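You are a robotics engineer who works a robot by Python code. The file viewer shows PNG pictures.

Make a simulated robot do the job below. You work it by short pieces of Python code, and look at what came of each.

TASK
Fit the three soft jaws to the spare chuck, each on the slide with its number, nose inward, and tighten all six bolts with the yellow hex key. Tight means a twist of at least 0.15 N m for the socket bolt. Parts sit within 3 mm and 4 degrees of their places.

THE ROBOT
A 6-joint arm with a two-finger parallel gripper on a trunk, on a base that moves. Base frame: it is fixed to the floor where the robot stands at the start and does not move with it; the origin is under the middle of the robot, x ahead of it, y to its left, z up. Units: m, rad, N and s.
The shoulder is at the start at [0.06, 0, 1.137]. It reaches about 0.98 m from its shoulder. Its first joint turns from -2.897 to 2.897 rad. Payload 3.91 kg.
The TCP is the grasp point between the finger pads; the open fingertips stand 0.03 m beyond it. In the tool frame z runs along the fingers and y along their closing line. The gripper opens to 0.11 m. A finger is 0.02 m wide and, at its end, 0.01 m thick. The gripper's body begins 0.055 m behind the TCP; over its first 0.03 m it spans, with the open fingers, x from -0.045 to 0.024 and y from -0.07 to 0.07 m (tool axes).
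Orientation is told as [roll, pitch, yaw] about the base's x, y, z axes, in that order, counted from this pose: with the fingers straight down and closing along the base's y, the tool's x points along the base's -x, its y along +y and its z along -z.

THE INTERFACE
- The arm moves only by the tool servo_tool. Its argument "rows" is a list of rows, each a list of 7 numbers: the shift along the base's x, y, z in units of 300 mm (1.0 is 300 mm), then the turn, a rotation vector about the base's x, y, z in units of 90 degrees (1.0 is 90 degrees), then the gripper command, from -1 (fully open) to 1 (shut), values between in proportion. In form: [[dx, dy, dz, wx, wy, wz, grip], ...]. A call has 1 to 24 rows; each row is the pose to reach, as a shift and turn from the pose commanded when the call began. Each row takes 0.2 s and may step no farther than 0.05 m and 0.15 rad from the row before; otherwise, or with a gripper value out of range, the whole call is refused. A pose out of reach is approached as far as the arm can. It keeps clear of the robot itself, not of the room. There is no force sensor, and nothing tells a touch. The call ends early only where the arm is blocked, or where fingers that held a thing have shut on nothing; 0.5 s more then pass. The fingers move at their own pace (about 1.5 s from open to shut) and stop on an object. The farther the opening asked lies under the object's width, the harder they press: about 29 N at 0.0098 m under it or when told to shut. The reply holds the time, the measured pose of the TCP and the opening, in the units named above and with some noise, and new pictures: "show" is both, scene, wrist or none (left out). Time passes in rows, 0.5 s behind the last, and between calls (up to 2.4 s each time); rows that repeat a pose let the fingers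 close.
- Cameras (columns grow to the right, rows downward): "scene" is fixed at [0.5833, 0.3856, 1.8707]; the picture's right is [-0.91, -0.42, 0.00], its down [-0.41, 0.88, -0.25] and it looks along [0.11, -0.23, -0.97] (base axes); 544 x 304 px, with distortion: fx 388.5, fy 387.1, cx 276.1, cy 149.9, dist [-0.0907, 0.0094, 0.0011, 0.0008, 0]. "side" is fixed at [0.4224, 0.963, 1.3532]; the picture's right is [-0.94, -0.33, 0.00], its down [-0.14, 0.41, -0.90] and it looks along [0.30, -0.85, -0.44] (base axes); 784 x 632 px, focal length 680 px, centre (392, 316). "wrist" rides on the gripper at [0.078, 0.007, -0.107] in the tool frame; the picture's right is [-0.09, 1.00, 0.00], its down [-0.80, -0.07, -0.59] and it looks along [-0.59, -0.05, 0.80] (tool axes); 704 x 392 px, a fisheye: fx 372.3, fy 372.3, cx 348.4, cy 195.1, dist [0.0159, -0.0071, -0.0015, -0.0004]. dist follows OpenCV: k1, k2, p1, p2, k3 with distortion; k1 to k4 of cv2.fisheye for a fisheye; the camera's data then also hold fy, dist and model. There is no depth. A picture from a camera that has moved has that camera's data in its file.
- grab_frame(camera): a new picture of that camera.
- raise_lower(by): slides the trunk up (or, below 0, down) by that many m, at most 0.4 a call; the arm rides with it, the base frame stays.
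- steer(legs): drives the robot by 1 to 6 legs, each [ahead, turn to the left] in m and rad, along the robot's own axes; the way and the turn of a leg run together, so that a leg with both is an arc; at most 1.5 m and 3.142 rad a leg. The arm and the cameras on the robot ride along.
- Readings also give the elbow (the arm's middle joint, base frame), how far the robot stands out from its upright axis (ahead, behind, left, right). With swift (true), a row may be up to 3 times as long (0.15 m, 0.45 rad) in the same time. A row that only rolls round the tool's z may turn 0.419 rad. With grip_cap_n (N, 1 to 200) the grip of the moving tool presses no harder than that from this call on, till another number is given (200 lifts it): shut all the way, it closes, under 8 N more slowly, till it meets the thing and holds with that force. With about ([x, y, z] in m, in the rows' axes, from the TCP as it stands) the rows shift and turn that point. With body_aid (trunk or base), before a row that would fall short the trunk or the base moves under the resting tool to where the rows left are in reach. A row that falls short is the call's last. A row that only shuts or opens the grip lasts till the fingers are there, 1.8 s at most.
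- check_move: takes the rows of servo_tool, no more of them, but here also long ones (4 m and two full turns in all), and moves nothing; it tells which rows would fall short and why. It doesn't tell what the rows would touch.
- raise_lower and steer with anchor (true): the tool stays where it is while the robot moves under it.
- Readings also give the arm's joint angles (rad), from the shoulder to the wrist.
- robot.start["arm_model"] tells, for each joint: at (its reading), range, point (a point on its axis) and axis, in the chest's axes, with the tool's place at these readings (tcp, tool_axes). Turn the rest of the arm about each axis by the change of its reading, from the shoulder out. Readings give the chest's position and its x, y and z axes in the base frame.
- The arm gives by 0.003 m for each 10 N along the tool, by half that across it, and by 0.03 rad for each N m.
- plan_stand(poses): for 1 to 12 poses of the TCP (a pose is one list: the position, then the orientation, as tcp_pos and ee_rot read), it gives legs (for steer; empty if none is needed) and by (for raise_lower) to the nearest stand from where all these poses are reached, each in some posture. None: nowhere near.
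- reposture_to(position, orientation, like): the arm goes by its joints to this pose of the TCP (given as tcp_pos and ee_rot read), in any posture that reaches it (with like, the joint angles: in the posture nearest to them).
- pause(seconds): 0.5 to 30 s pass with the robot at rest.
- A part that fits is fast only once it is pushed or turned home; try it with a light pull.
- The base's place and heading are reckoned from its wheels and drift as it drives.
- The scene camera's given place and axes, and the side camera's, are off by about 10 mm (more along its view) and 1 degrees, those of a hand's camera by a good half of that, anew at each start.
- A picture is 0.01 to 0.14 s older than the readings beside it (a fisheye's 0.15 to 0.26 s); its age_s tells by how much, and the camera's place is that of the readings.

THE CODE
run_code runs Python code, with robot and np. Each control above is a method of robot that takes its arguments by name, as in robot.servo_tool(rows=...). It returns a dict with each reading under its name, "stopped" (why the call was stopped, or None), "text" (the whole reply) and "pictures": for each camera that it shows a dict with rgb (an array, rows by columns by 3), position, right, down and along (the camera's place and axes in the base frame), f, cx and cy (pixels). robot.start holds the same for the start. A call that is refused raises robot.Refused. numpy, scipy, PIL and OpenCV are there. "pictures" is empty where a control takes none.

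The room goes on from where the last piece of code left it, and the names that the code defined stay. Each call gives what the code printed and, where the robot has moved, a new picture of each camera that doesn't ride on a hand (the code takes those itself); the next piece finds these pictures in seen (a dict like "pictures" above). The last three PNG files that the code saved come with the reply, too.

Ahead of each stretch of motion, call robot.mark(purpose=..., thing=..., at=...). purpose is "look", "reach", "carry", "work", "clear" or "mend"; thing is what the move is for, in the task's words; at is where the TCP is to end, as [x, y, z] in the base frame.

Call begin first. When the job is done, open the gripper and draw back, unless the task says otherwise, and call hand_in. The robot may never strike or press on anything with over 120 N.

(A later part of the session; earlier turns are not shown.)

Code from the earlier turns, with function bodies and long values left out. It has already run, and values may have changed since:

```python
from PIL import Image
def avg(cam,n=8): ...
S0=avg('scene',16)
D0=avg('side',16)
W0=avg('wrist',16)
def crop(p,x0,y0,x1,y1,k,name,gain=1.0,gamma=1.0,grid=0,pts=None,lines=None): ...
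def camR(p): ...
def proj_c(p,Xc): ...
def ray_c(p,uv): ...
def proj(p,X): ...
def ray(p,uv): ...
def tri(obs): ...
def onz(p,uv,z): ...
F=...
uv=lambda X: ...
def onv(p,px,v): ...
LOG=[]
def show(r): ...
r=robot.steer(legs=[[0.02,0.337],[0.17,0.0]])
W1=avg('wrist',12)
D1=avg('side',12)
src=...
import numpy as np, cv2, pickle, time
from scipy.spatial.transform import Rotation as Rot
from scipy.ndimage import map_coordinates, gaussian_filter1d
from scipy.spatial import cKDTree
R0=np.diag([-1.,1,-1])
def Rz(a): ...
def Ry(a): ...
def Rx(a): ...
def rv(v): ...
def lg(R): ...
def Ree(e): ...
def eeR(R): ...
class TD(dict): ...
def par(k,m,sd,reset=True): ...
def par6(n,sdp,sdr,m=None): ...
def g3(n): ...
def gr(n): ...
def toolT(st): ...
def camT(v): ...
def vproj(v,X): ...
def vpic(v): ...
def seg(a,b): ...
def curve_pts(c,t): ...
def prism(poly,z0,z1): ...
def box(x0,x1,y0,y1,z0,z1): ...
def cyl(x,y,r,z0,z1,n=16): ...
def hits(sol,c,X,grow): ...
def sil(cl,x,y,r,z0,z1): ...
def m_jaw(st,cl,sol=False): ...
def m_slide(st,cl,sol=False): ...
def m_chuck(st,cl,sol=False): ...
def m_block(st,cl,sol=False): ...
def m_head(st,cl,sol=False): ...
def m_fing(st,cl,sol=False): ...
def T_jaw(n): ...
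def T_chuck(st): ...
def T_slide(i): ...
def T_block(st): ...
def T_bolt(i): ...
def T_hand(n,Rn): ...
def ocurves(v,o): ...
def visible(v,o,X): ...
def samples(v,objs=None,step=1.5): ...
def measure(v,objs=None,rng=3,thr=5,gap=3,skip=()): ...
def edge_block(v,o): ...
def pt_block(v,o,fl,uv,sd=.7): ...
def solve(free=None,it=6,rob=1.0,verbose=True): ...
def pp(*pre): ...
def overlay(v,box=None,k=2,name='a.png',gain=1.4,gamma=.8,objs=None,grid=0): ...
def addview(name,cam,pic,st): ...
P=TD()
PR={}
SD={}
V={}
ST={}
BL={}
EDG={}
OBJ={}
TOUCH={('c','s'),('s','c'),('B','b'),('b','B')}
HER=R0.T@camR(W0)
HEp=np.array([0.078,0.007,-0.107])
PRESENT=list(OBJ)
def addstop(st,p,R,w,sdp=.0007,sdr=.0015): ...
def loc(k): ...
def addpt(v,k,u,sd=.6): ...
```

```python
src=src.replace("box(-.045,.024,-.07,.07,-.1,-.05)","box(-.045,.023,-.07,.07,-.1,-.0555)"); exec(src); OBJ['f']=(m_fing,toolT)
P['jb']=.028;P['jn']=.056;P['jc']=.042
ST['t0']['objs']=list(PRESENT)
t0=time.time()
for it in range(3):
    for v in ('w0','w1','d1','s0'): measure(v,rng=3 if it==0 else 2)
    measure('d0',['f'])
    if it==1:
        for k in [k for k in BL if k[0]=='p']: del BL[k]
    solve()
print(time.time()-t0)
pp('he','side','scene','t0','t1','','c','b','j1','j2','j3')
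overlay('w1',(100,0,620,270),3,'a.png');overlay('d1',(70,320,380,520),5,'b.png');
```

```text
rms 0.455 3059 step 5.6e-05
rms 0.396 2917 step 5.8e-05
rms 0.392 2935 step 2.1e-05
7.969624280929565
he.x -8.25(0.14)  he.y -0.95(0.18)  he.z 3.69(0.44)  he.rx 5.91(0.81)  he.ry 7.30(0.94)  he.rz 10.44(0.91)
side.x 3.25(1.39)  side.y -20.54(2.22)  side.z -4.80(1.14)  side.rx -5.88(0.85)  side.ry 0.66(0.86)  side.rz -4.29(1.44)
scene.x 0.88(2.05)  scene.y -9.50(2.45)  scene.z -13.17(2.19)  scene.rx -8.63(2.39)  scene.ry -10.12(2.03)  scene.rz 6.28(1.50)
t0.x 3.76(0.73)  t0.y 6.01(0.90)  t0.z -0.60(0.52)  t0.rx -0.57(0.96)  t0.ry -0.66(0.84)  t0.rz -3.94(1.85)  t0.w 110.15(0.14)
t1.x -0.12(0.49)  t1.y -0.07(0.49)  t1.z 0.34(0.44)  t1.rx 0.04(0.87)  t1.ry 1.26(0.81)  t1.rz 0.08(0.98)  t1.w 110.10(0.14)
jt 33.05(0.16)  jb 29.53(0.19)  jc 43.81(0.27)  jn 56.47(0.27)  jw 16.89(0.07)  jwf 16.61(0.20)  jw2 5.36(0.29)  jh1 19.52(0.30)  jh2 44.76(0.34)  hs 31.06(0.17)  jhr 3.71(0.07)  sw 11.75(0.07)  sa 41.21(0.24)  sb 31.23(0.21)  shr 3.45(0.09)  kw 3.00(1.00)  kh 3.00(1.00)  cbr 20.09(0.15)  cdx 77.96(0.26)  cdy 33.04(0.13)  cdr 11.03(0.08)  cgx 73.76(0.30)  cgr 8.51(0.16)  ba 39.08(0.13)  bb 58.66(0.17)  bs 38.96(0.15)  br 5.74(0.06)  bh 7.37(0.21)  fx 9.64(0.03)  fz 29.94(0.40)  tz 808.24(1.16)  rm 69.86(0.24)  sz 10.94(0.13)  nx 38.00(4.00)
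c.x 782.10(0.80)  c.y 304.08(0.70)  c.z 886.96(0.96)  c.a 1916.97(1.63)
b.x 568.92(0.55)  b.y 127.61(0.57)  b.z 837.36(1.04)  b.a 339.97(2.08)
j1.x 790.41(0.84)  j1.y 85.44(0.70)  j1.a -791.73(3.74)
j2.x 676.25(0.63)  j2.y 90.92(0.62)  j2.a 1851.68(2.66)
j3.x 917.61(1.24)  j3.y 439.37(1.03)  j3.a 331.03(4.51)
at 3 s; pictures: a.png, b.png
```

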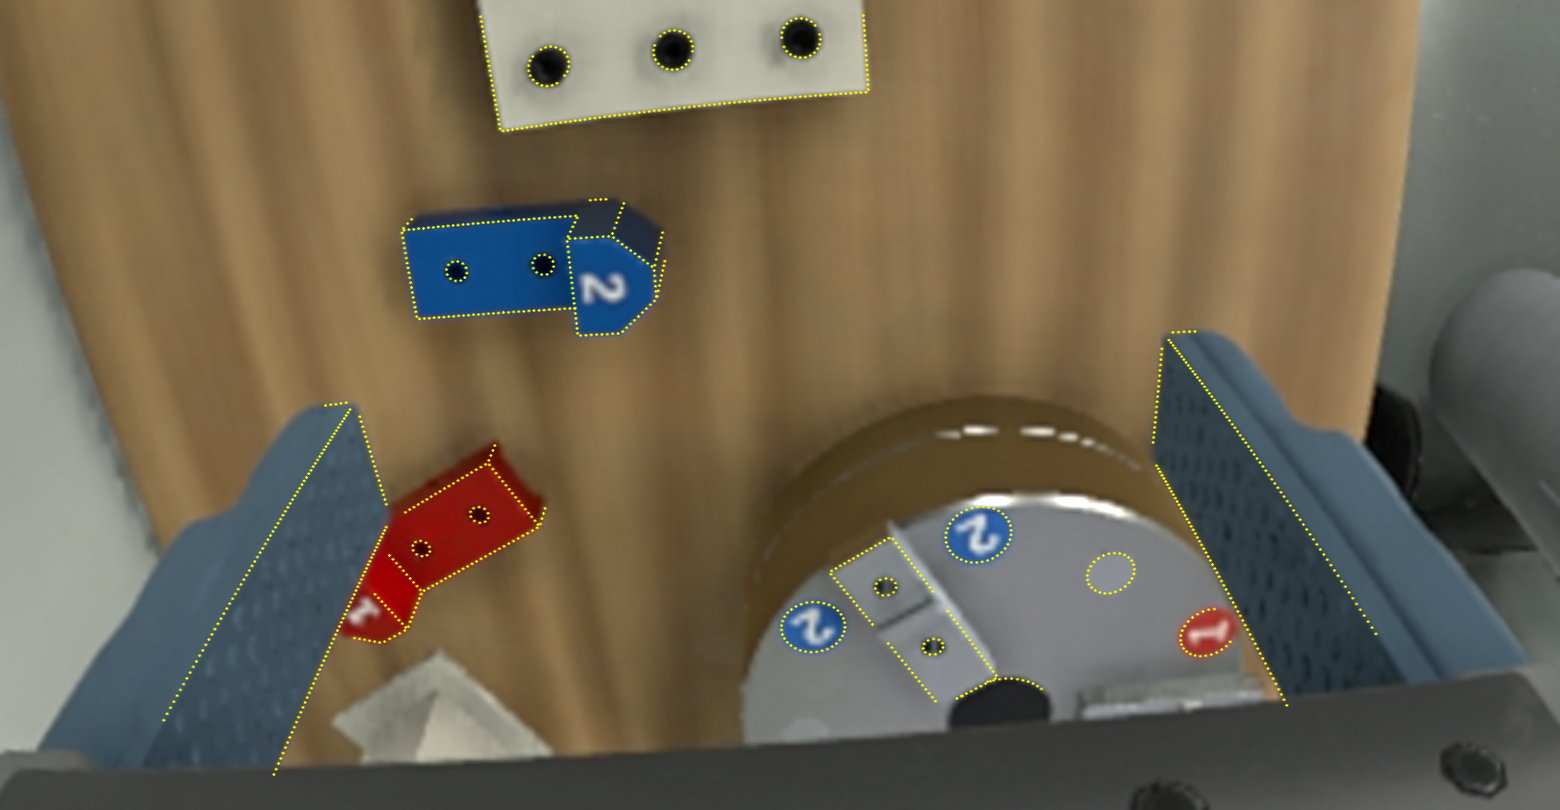

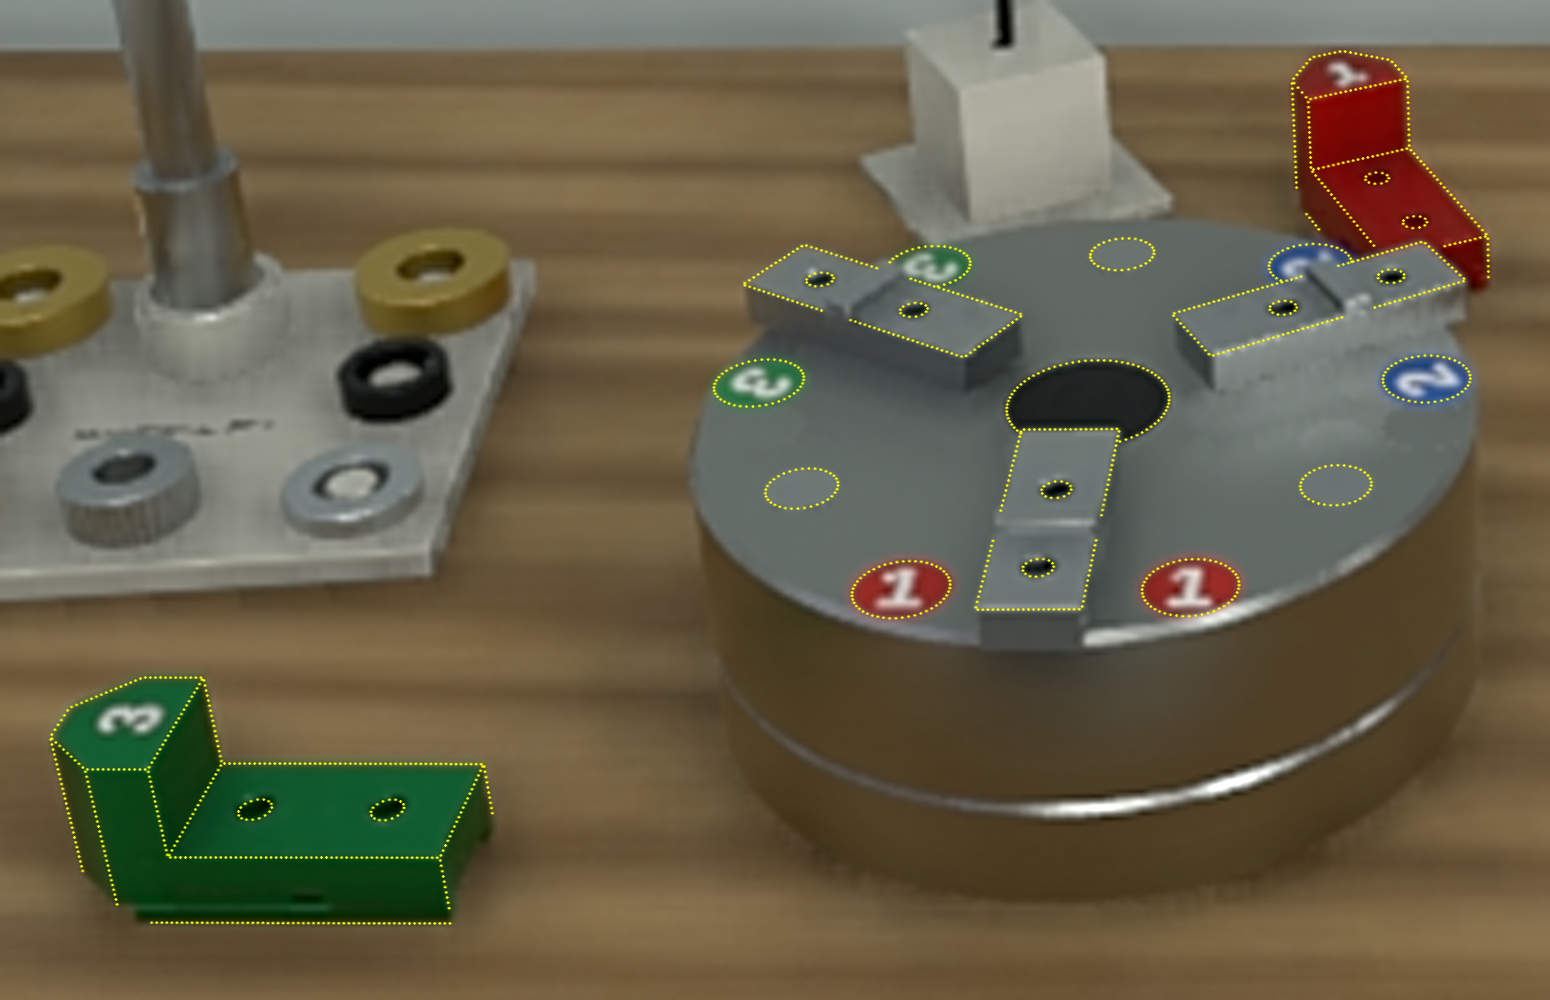

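```python
src2=r'''
def gcmd(w): return float(np.clip(1-2*w/0.11,-1,1))
def blend(pts,rad):
    pts=[np.array(p,float) for p in pts]; out=[pts[0]]
    for a,b,c in zip(pts[:-2],pts[1:-1],pts[2:]):
        la,lc=np.linalg.norm(a-b),np.linalg.norm(c-b)
        if min(la,lc)<1e-6: continue
        p0=b+(a-b)/la*min(rad,la*.5); p2=b+(c-b)/lc*min(rad,lc*.5)
        for t in np.linspace(0,1,15): out.append((1-t)**2*p0+2*t*(1-t)*b+t*t*p2)
    out.append(pts[-1]); out=np.array(out); s=np.r_[0,np.cumsum(np.linalg.norm(np.diff(out,axis=0),axis=1))]
    if s[-1]<1e-9: return np.repeat(out[:1],400,0),0
    u=np.linspace(0,s[-1],400); return np.stack([np.interp(u,s,out[:,i]) for i in range(3)],1),s[-1]
def plan(pts,e=None,w=None,v=.045,om=.142,rad=.05,still=(0,0),slow=(None,None),wspan=(0,1),nmin=2):
    """poses along a rounded path; still: length at each end with no turning; slow: (length, step) at each end"""
    e0=CMD['e']; e=e0 if e is None else np.array(e,float); w0=CMD['w']; w=w0 if w is None else w
    X,L=blend([CMD['p']]+list(pts),rad); u=np.linspace(0,1,400); s=u*L
    f=np.clip((s-still[0])/max(L-still[0]-still[1],1e-9),0,1) if L>1e-9 else u
    E=e0+(e-e0)*f[:,None]; Wd=w0+(w-w0)*np.clip((u-wspan[0])/(wspan[1]-wspan[0]),0,1)
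    sm=(s[1:]+s[:-1])/2; vv=np.full(399,float(v)); acc=.022
    l0,v0=slow[0] or (0,.002); l1,v1=slow[1] or (0,.002)
    vv=np.minimum(vv,np.sqrt(v0**2+2*acc*np.maximum(sm-l0,0))); vv=np.minimum(vv,np.sqrt(v1**2+2*acc*np.maximum(L-sm-l1,0)))
    dt=np.maximum(np.diff(s)/vv,np.linalg.norm(np.diff(E,axis=0),axis=1)/om)+1e-9; T=np.r_[0,np.cumsum(dt)]; n=max(nmin,int(np.ceil(T[-1]-1e-6)))
    ui=np.interp(np.arange(1,n+1)/n*T[-1],T,u)
    I=lambda A:np.stack([np.interp(ui,u,A[:,i]) for i in range(A.shape[1])],1)
    return list(zip(I(X),I(E),np.interp(ui,u,Wd)))
def mkrows(poses):
    Rc=Ree(CMD['e']); rows=[]; prev=np.zeros(3)
    for p,e,w in poses:
        r=lg(Ree(e)@Rc.T); n=np.linalg.norm(r)
        if n>1e-9:
            alt=r*(1-2*np.pi/n)
            if np.linalg.norm(alt-prev)<np.linalg.norm(r-prev): r=alt
        prev=r; rows.append([float(x) for x in np.r_[(p-CMD['p'])/.3,r/(np.pi/2),gcmd(w)]])
    return rows
def run(poses,quiet=False,**kw):
    global LAST
    nc=int(np.ceil(len(poses)/24)); per=int(np.ceil(len(poses)/nc))
    for i in range(0,len(poses),per):
        ch=poses[i:i+per]; r=robot.servo_tool(rows=mkrows(ch),show='wrist',**kw); LAST=r
        CMD.update(p=np.array(ch[-1][0]),e=np.array(ch[-1][1]),w=float(ch[-1][2]))
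        pic=r['pictures']['wrist']
        LOG.append(dict({k:v for k,v in r.items() if k!='pictures'},cmd=dict(CMD),cam={k:v for k,v in pic.items() if k!='rgb'}))
        if not quiet or r['stopped']:
            print(len(ch),'rows t',r['t'],'tcp',r['tcp_pos'],'err mm',((np.array(r['tcp_pos'])-CMD['p'])*1e3).round(1),'mrad',(lg(Ree(r['ee_rot'])@Ree(CMD['e']).T)*1e3).round(0),'w',r['grip_width'],'q6',r['joint angles'][-1],'chest z',r['chest position'][2])
        if r['stopped']: print('STOPPED',r['text']); raise RuntimeError('stopped')
    return r
def mark(purpose,thing,at): robot.mark(purpose=purpose,thing=thing,at=[round(float(x),4) for x in at])
def snap(n=6,side=4):
    global NS
    NS+=1; st='t%d'%NS; Wp=avg('wrist',n); Rt=camR(Wp)@HER.T
    addstop(st,(Wp['position']-Rt@HEN+np.array(LAST['tcp_pos']))/2,Rt,LAST['grip_width'],.0006,.0012)
    ST[st].update(cmd=dict(CMD),read={k:v for k,v in LAST.items() if k!='pictures'})
    addview('w%d'%NS,'wrist',Wp,st)
    if side: addview('d%d'%NS,'side',avg('side',side),st)
    return NS
'''
open('lib2.py','w').write(src2); exec(src2)
NS=1; HEN=np.array([.0774,.0093,-.106])
CMD=dict(p=np.array([0.5983,0.163,1.0878]),e=np.array([0,0,.3413]),w=.11)
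def jgrip(n,gx=.026,h=.037):
    p,R=OBJ[n][1](None); return p+R@[gx,0,h]
tgt=jgrip('j2')+[0.001,0,0]; tgt[2]=.925
ps=plan([tgt+[0,0,.06],tgt],[0,0,1.851],.06,still=(0,.01))
print(len(ps),robot.check_move(rows=mkrows(ps))['text'])
mark('reach','soft jaw 2',jgrip('j2'))
r=run(ps); print(r['text']); print(LOG[-1]['cam'])
n=snap(8); print({a:b for a,b in V['w2']['pic'].items() if not a.startswith('rgb')})
overlay('w2',None,2,'a.png');
```

```text
12 every row is in reach
12 rows t 5.9 tcp [0.6693, 0.1153, 0.9239] err mm [-0.7 -0.6 -1.1] mrad [-3.  3. -3.] w 0.0601 q6 -1.763 chest z 1.1367
t: 5.9
tcp_pos: [0.6693, 0.1153, 0.9239]
ee_rot: [0.004, 0.002, 1.848]
grip_width: 0.0601
joint angles: [0.26, 0.576, 0.0, 2.149, -0.005, 0.421, -1.763]
elbow: [0.4871, 0.0997, 1.4523]
joints allow a turn about the tool's z of: [4.712, -1.222]
trunk travel left (down, up): [-0.562, 0.048]
robot x, y, heading: [0.182, 0.0593, 0.34]
stands out: [0.537, 0.26, 0.263, 0.263]
chest position: [0.1815, 0.0597, 1.1367]
chest axes: [[0.9424, 0.3346, 0.0], [-0.3346, 0.9424, 0.0], [0.0, 0.0, 1.0]]
{'position': array([0.684 , 0.0405, 1.0313]), 'right': array([-0.9823, -0.1875,  0.0031]), 'down': array([-0.149 ,  0.7905,  0.594 ]), 'along': array([-0.1138,  0.583 , -0.8044]), 'f': 372.3, 'cx': 348.4, 'cy': 195.1, 'fy': 372.3, 'dist': array([ 0.0159, -0.0071, -0.0015, -0.0004]), 'model': 'fisheye', 'age_s': 0.236}
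{'position': array([0.684 , 0.0405, 1.0313]), 'right': array([-0.9823, -0.1875,  0.0031]), 'down': array([-0.149 ,  0.7905,  0.594 ]), 'along': array([-0.1138,  0.583 , -0.8044]), 'f': 372.3, 'cx': 348.4, 'cy': 195.1, 'fy': 372.3, 'dist': array([ 0.0159, -0.0071, -0.0015, -0.0004]), 'model': 'fisheye', 'age_s': 0.236, 'position_sd': array([0., 0., 0.]), 'right_sd': array([0., 0., 0.]), 'down_sd': array([0., 0., 0.]), 'along_sd': array([0., 0., 0.])}
at 6 s; pictures: scene, side, a.png
```

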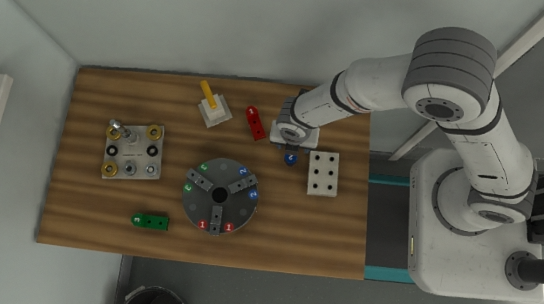

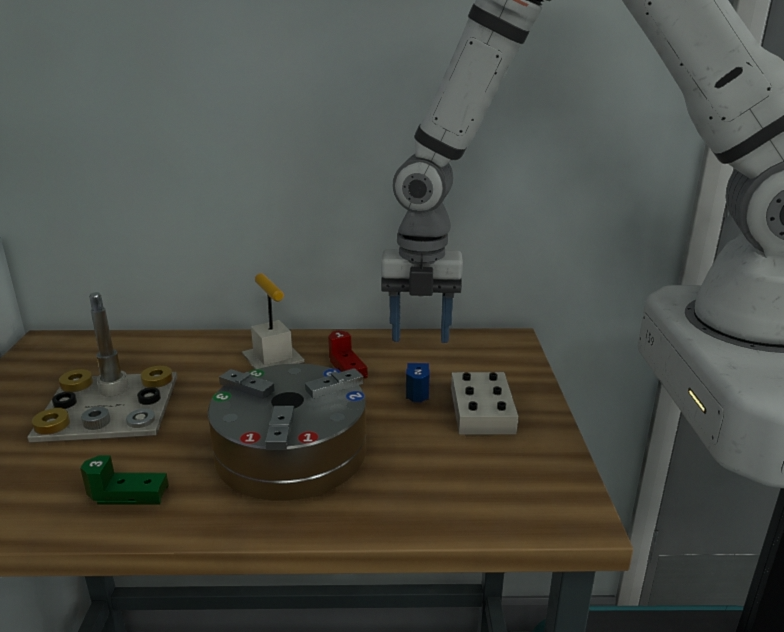

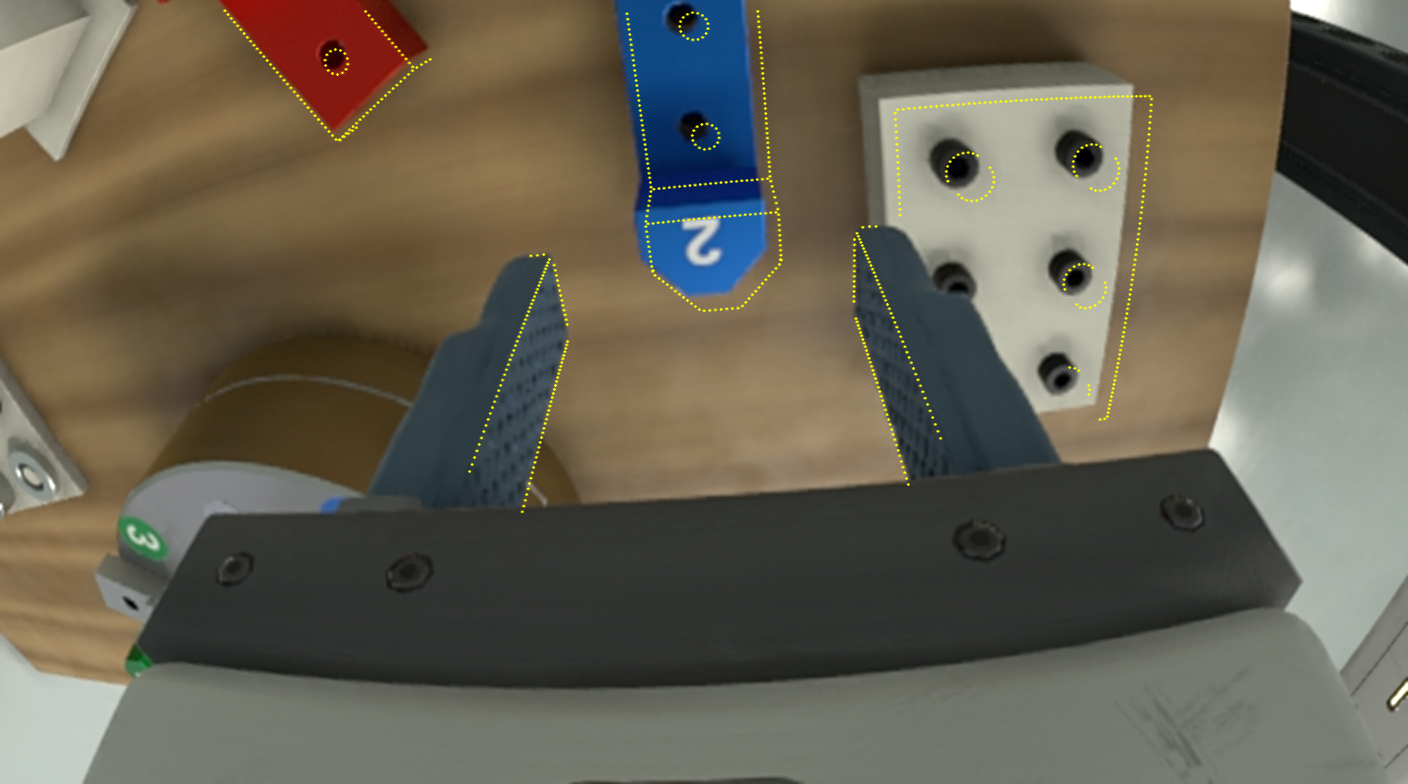

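```python
for k,w in dict(j2o=(341,9),j2i=(347,62.5),j1o=(165.5,28),b0=(477,81.5),b1=(539.5,76),b3=(535,135.5),b5=(529,186)).items(): addpt('w2',k,w,.3)
sv={k:BL.pop(k) for k in list(BL) if k[0]=='e' and k[2]=='f' and k[1][0]=='d'}
solve(it=10)
def refine(views,its=(3,2,2),free=None,**kw):
    for i,rg in enumerate(its):
        for v in views:
            if isinstance(v,str): measure(v,rng=rg,**kw)
            else: measure(v[0],v[1],rng=rg,**kw)
        if i==1:
            for k in [k for k in BL if k[0]=='p']: del BL[k]
        solve(free,verbose=i==len(its)-1)
refine(['w2'])
pp('he','side','t0','t1','t2','','c','b','j1','j2','j3')
overlay('w2',(0,0,620,330),2.4,'a.png');overlay('d2',(370,270,470,410),7,'b.png');overlay('d1',(425,160,525,280),7,'c.png');
```

```text
rms 0.385 2869 step 2e-06
rms 0.379 3835 step 2e-06
he.x -8.33(0.13)  he.y -1.18(0.14)  he.z 3.94(0.44)  he.rx 4.79(0.65)  he.ry 7.10(0.87)  he.rz 9.49(0.75)
side.x 1.16(1.45)  side.y -0.22(2.57)  side.z -1.41(1.17)  side.rx -5.89(0.87)  side.ry 1.42(0.82)  side.rz -4.13(1.39)
t0.x 1.05(0.85)  t0.y 1.73(0.76)  t0.z -1.32(0.51)  t0.rx -0.77(0.95)  t0.ry 0.74(0.89)  t0.rz -0.22(1.61)  t0.w 109.98(0.14)
t1.x -0.34(0.43)  t1.y 0.36(0.41)  t1.z 0.11(0.40)  t1.rx 0.63(0.87)  t1.ry 0.48(0.87)  t1.rz 0.33(0.82)  t1.w 109.93(0.14)
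t2.x 0.42(0.48)  t2.y -0.55(0.44)  t2.z 0.83(0.48)  t2.rx 0.40(1.13)  t2.ry 1.12(0.96)  t2.rz -0.36(0.88)  t2.w 60.48(0.09)
jt 33.95(0.14)  jb 30.22(0.13)  jc 44.75(0.21)  jn 57.49(0.21)  jw 17.35(0.06)  jwf 16.97(0.20)  jw2 5.76(0.17)  jh1 20.02(0.31)  jh2 45.71(0.35)  hs 31.67(0.14)  jhr 4.12(0.04)  sw 12.05(0.08)  sa 42.22(0.25)  sb 32.04(0.22)  shr 3.54(0.09)  kw 3.00(1.00)  kh 3.00(1.00)  cbr 20.56(0.15)  cdx 79.92(0.28)  cdy 33.84(0.13)  cdr 11.30(0.08)  cgx 75.57(0.32)  cgr 8.72(0.16)  ba 39.93(0.13)  bb 59.95(0.18)  bs 39.93(0.15)  br 6.13(0.04)  bh 7.63(0.16)  fx 9.60(0.03)  fz 29.95(0.40)  tz 798.35(1.14)  rm 71.54(0.25)  sz 11.15(0.13)  nx 38.00(4.00)
c.x 788.35(0.72)  c.y 309.06(0.75)  c.z 879.01(0.92)  c.a 1917.36(1.54)
b.x 570.06(0.43)  b.y 128.01(0.43)  b.z 828.06(1.02)  b.a 342.80(1.53)
j1.x 796.89(0.73)  j1.y 85.09(0.47)  j1.a -790.22(2.84)
j2.x 679.88(0.48)  j2.y 90.70(0.43)  j2.a 1850.27(1.60)
j3.x 927.04(1.13)  j3.y 447.78(1.16)  j3.a 330.94(4.39)
at 6 s; pictures: a.png, b.png, c.png
```

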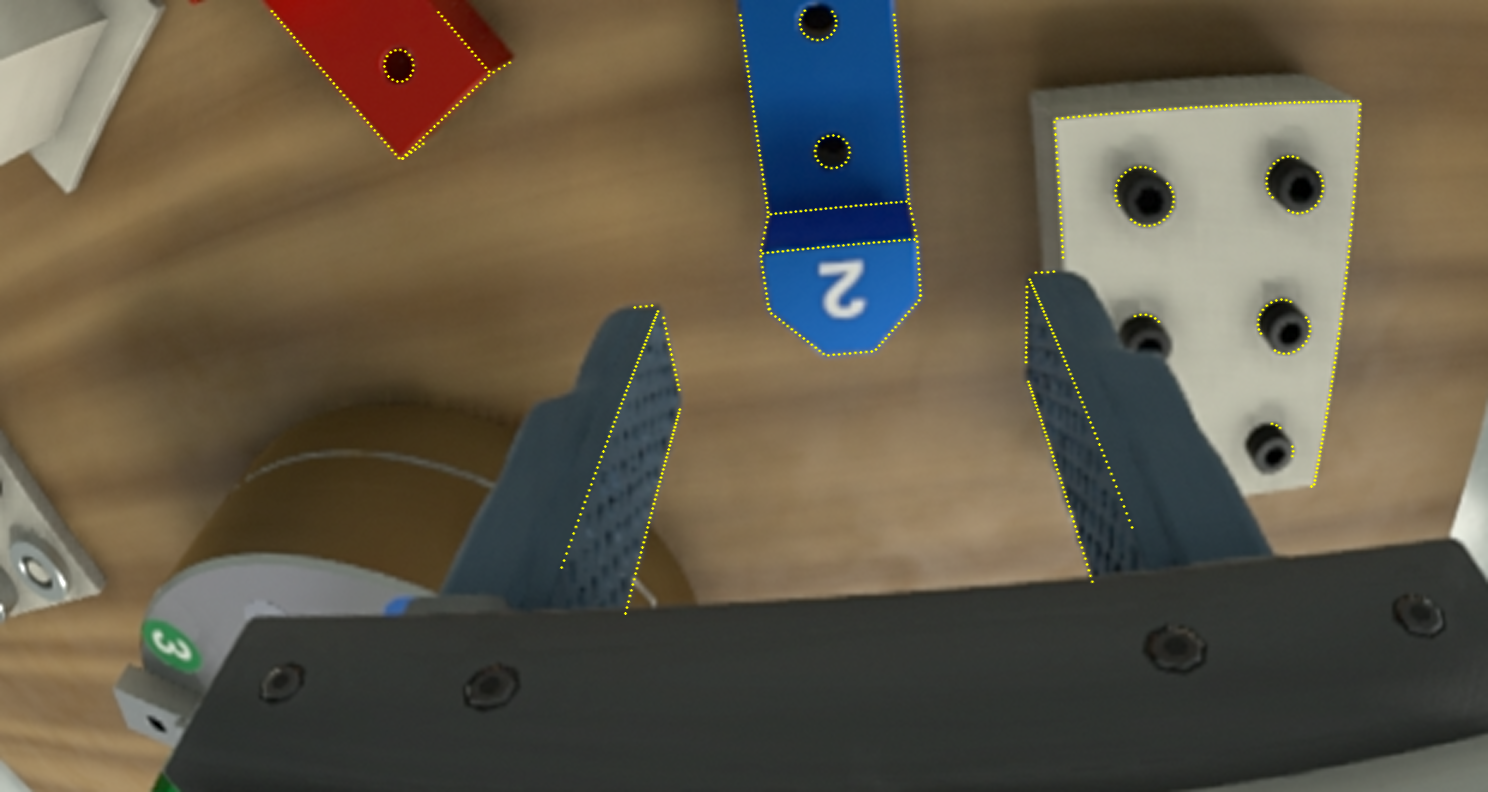

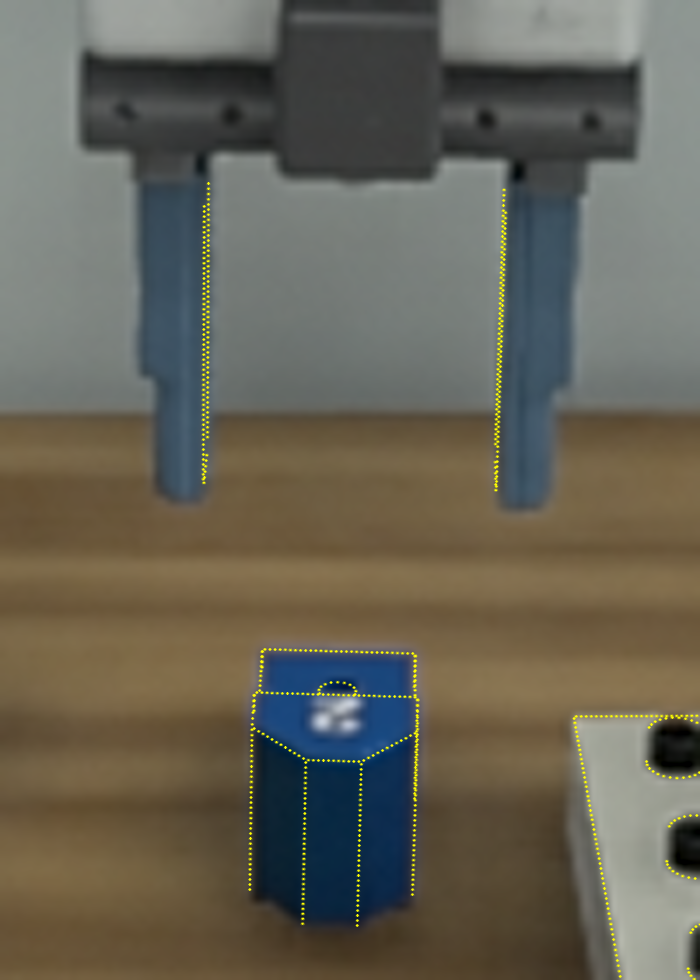

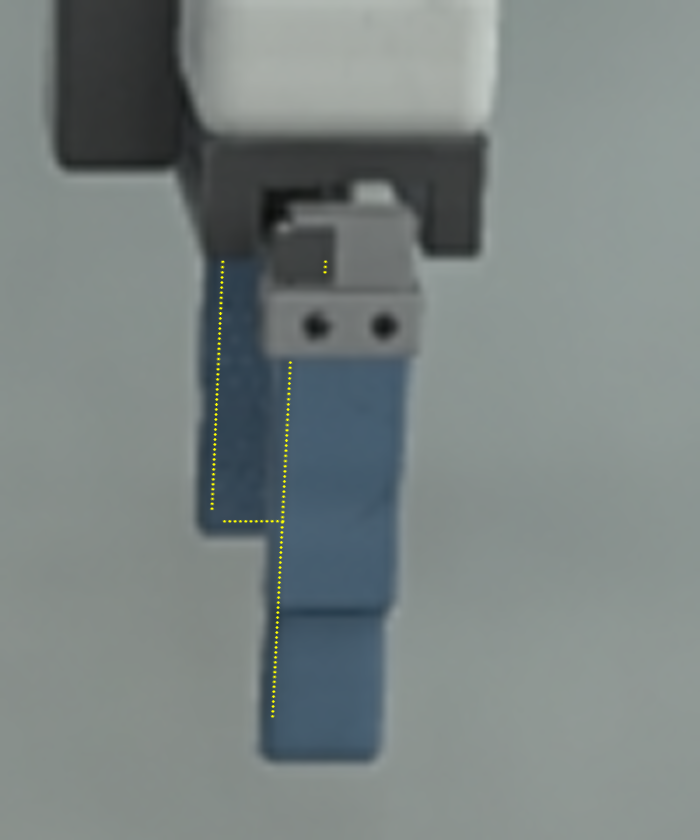

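```python
src=src.replace("return proj_c(V[v]['pic'],(np.atleast_2d(X)-c)@R)","return projv(v,(np.atleast_2d(X)-c)@R)").replace("proj_c(V[v]['pic'],(X-c)@Rc)","projv(v,(X-c)@Rc)")
src=src.replace("c,R=camT(v); p=dict(V[v]['pic']);","c,R=camT(v); p=dict(V[v]['pic']); p.update(intr(v));")
src+=r'''
def intr(v):
    p=V[v]['pic']; n='i'+V[v]['cam']; k=1+P[n+'.f']
    return dict(f=p['f']*k,fy=p.get('fy',p['f'])*k,cx=p['cx']+P[n+'.cx']*1e3,cy=p['cy']+P[n+'.cy']*1e3,model=p.get('model'),dist=p.get('dist'))
def projv(v,Xc): return proj_c(intr(v),Xc)
'''
exec(src)
for c in('wrist','side','scene'): par('i%s.f'%c,0,.01); par('i%s.cx'%c,0,.002); par('i%s.cy'%c,0,.002)
for (v,o) in EDG: BL[('e',v,o)]=edge_block(v,o)
solve()
refine([('d2',['f']),('d1',['f']),('d0',['f']),'w1','w2','w0'])
pp('he','side','iwrist','iside','iscene','t0','t1','t2','','c','b','j1','j2','j3')
a=overlay('d2',(370,270,470,390),7,None);b=overlay('d1',(425,160,525,280),7,None);Image.fromarray(np.hstack([a,b])).save('a.png')
overlay('w2',(180,100,540,270),4,'b.png',gain=2);
crop(V['w2']['pic'],450,55,570,205,7,'c.png',2,.6);
```

```text
rms 0.39 3915 step 0.000275
rms 0.387 3920 step 3.4e-05
he.x -8.41(0.18)  he.y -1.05(0.14)  he.z 3.55(0.56)  he.rx 6.23(2.76)  he.ry 5.68(2.88)  he.rz 10.56(1.93)
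side.x -2.21(1.82)  side.y -4.48(4.18)  side.z -0.13(2.55)  side.rx -4.78(2.59)  side.ry -2.19(1.57)  side.rz -0.40(2.25)
iwrist.f 0.73(2.27)  iwrist.cx -0.30(1.29)  iwrist.cy 1.22(1.13)
iside.f 6.72(4.70)  iside.cx -1.56(1.54)  iside.cy -0.79(1.77)
iscene.f 3.29(6.71)  iscene.cx -0.28(1.64)  iscene.cy 1.55(1.82)
t0.x 1.99(0.84)  t0.y 3.07(0.77)  t0.z -1.28(0.52)  t0.rx -0.90(0.95)  t0.ry -0.29(0.85)  t0.rz -2.67(1.55)  t0.w 110.09(0.13)
t1.x 0.48(0.41)  t1.y 0.17(0.42)  t1.z -0.33(0.40)  t1.rx -0.41(0.84)  t1.ry 1.95(0.83)  t1.rz 0.45(0.82)  t1.w 110.04(0.13)
t2.x -0.78(0.44)  t2.y -0.31(0.45)  t2.z 1.43(0.47)  t2.rx 0.78(1.13)  t2.ry 1.75(0.98)  t2.rz -0.40(0.88)  t2.w 60.55(0.09)
jt 33.73(0.15)  jb 29.99(0.14)  jc 44.40(0.22)  jn 57.05(0.22)  jw 17.20(0.06)  jwf 16.99(0.18)  jw2 5.74(0.17)  jh1 19.78(0.30)  jh2 45.34(0.33)  hs 31.41(0.15)  jhr 4.09(0.04)  sw 11.94(0.08)  sa 41.80(0.25)  sb 31.67(0.22)  shr 3.52(0.09)  kw 2.99(1.00)  kh 3.00(1.00)  cbr 20.41(0.15)  cdx 79.08(0.30)  cdy 33.58(0.14)  cdr 11.19(0.09)  cgx 74.88(0.33)  cgr 8.64(0.16)  ba 39.56(0.15)  bb 59.48(0.19)  bs 39.61(0.16)  br 6.09(0.04)  bh 7.56(0.16)  fx 9.61(0.03)  fz 29.96(0.40)  tz 801.01(1.05)  rm 70.91(0.27)  sz 11.16(0.14)  nx 38.00(4.00)
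c.x 785.91(0.67)  c.y 306.76(0.74)  c.z 881.20(0.84)  c.a 1917.94(1.53)
b.x 569.87(0.45)  b.y 127.52(0.43)  b.z 830.42(0.95)  b.a 342.14(1.55)
j1.x 794.71(0.71)  j1.y 84.72(0.48)  j1.a -790.78(2.81)
j2.x 678.72(0.45)  j2.y 90.40(0.44)  j2.a 1849.51(1.63)
j3.x 924.33(1.15)  j3.y 444.18(1.20)  j3.a 331.18(4.54)
at 6 s; pictures: a.png, b.png, c.png
```

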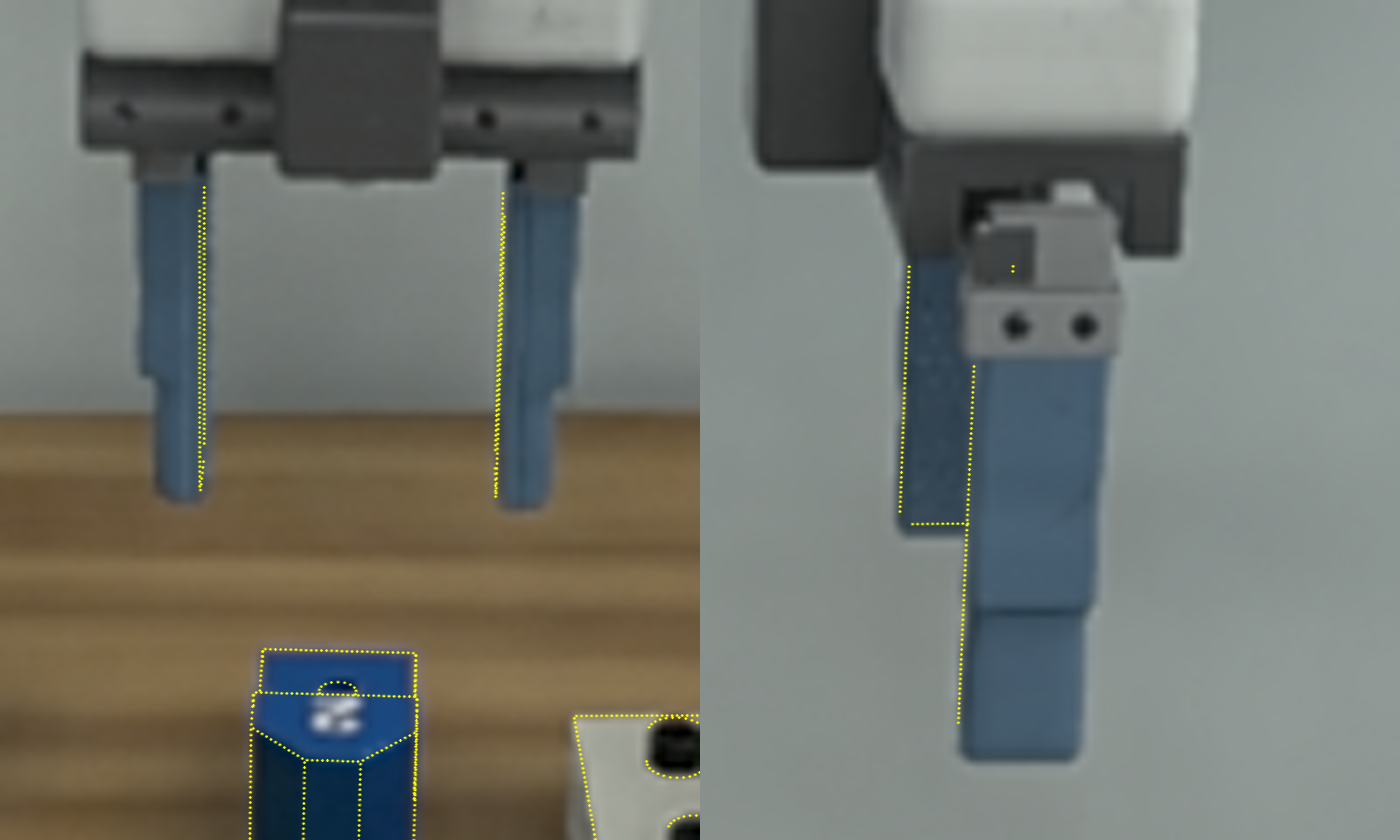

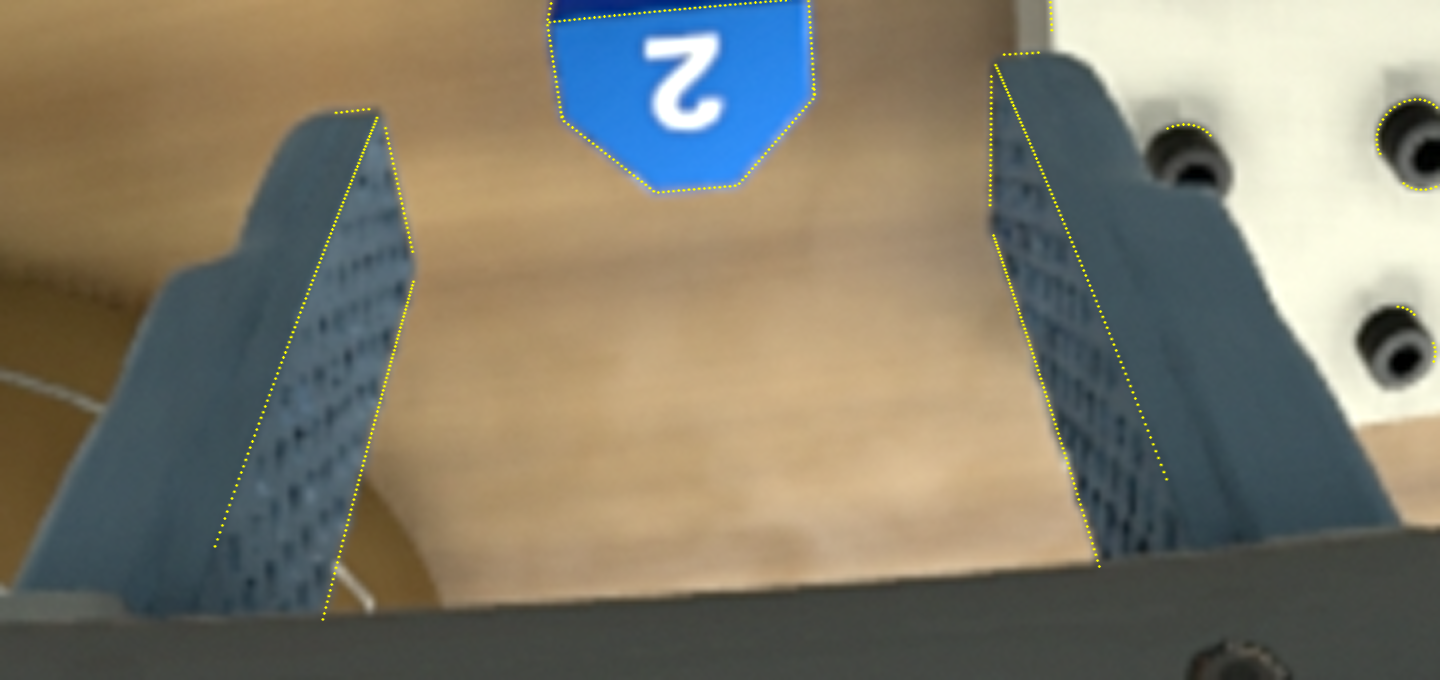

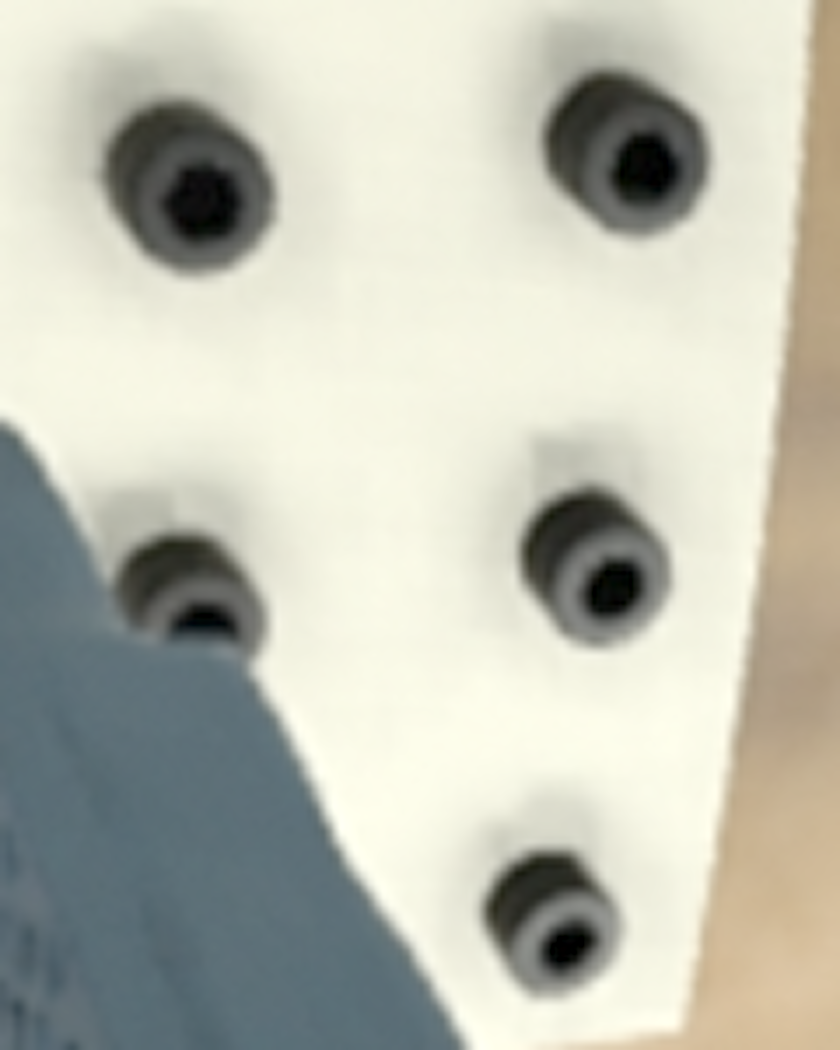

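```python
def off(n=None):
    st='t%d'%(n or NS); p,R=toolT(st); c=ST[st]['cmd']; return p-c['p'], lg(R@Ree(c['e']).T)
print(off())
tgt=jgrip('j2',h=.0375)-off()[0]*[.5,.5,0]; print(tgt)
ps=plan([tgt],[0,0,1.851],v=.03,slow=(None,(.01,.008)))
ps+= [(ps[-1][0],ps[-1][1],.02)]
r=run(ps)
n=snap(8); overlay('w3',None,2,'a.png');overlay('d3',(370,300,470,420),7,'b.png');
```

```text
(array([-0.0004,  0.0001,  0.001 ]), array([-0.0008,  0.0046, -0.004 ]))
[0.6718 0.1153 0.8385]
6 rows t 8.1 tcp [0.6711, 0.1153, 0.8392] err mm [-0.7 -0.   0.7] mrad [-4.  2. -4.] w 0.0353 q6 -1.758 chest z 1.1367
at 8 s; pictures: scene, side, a.png, b.png
```

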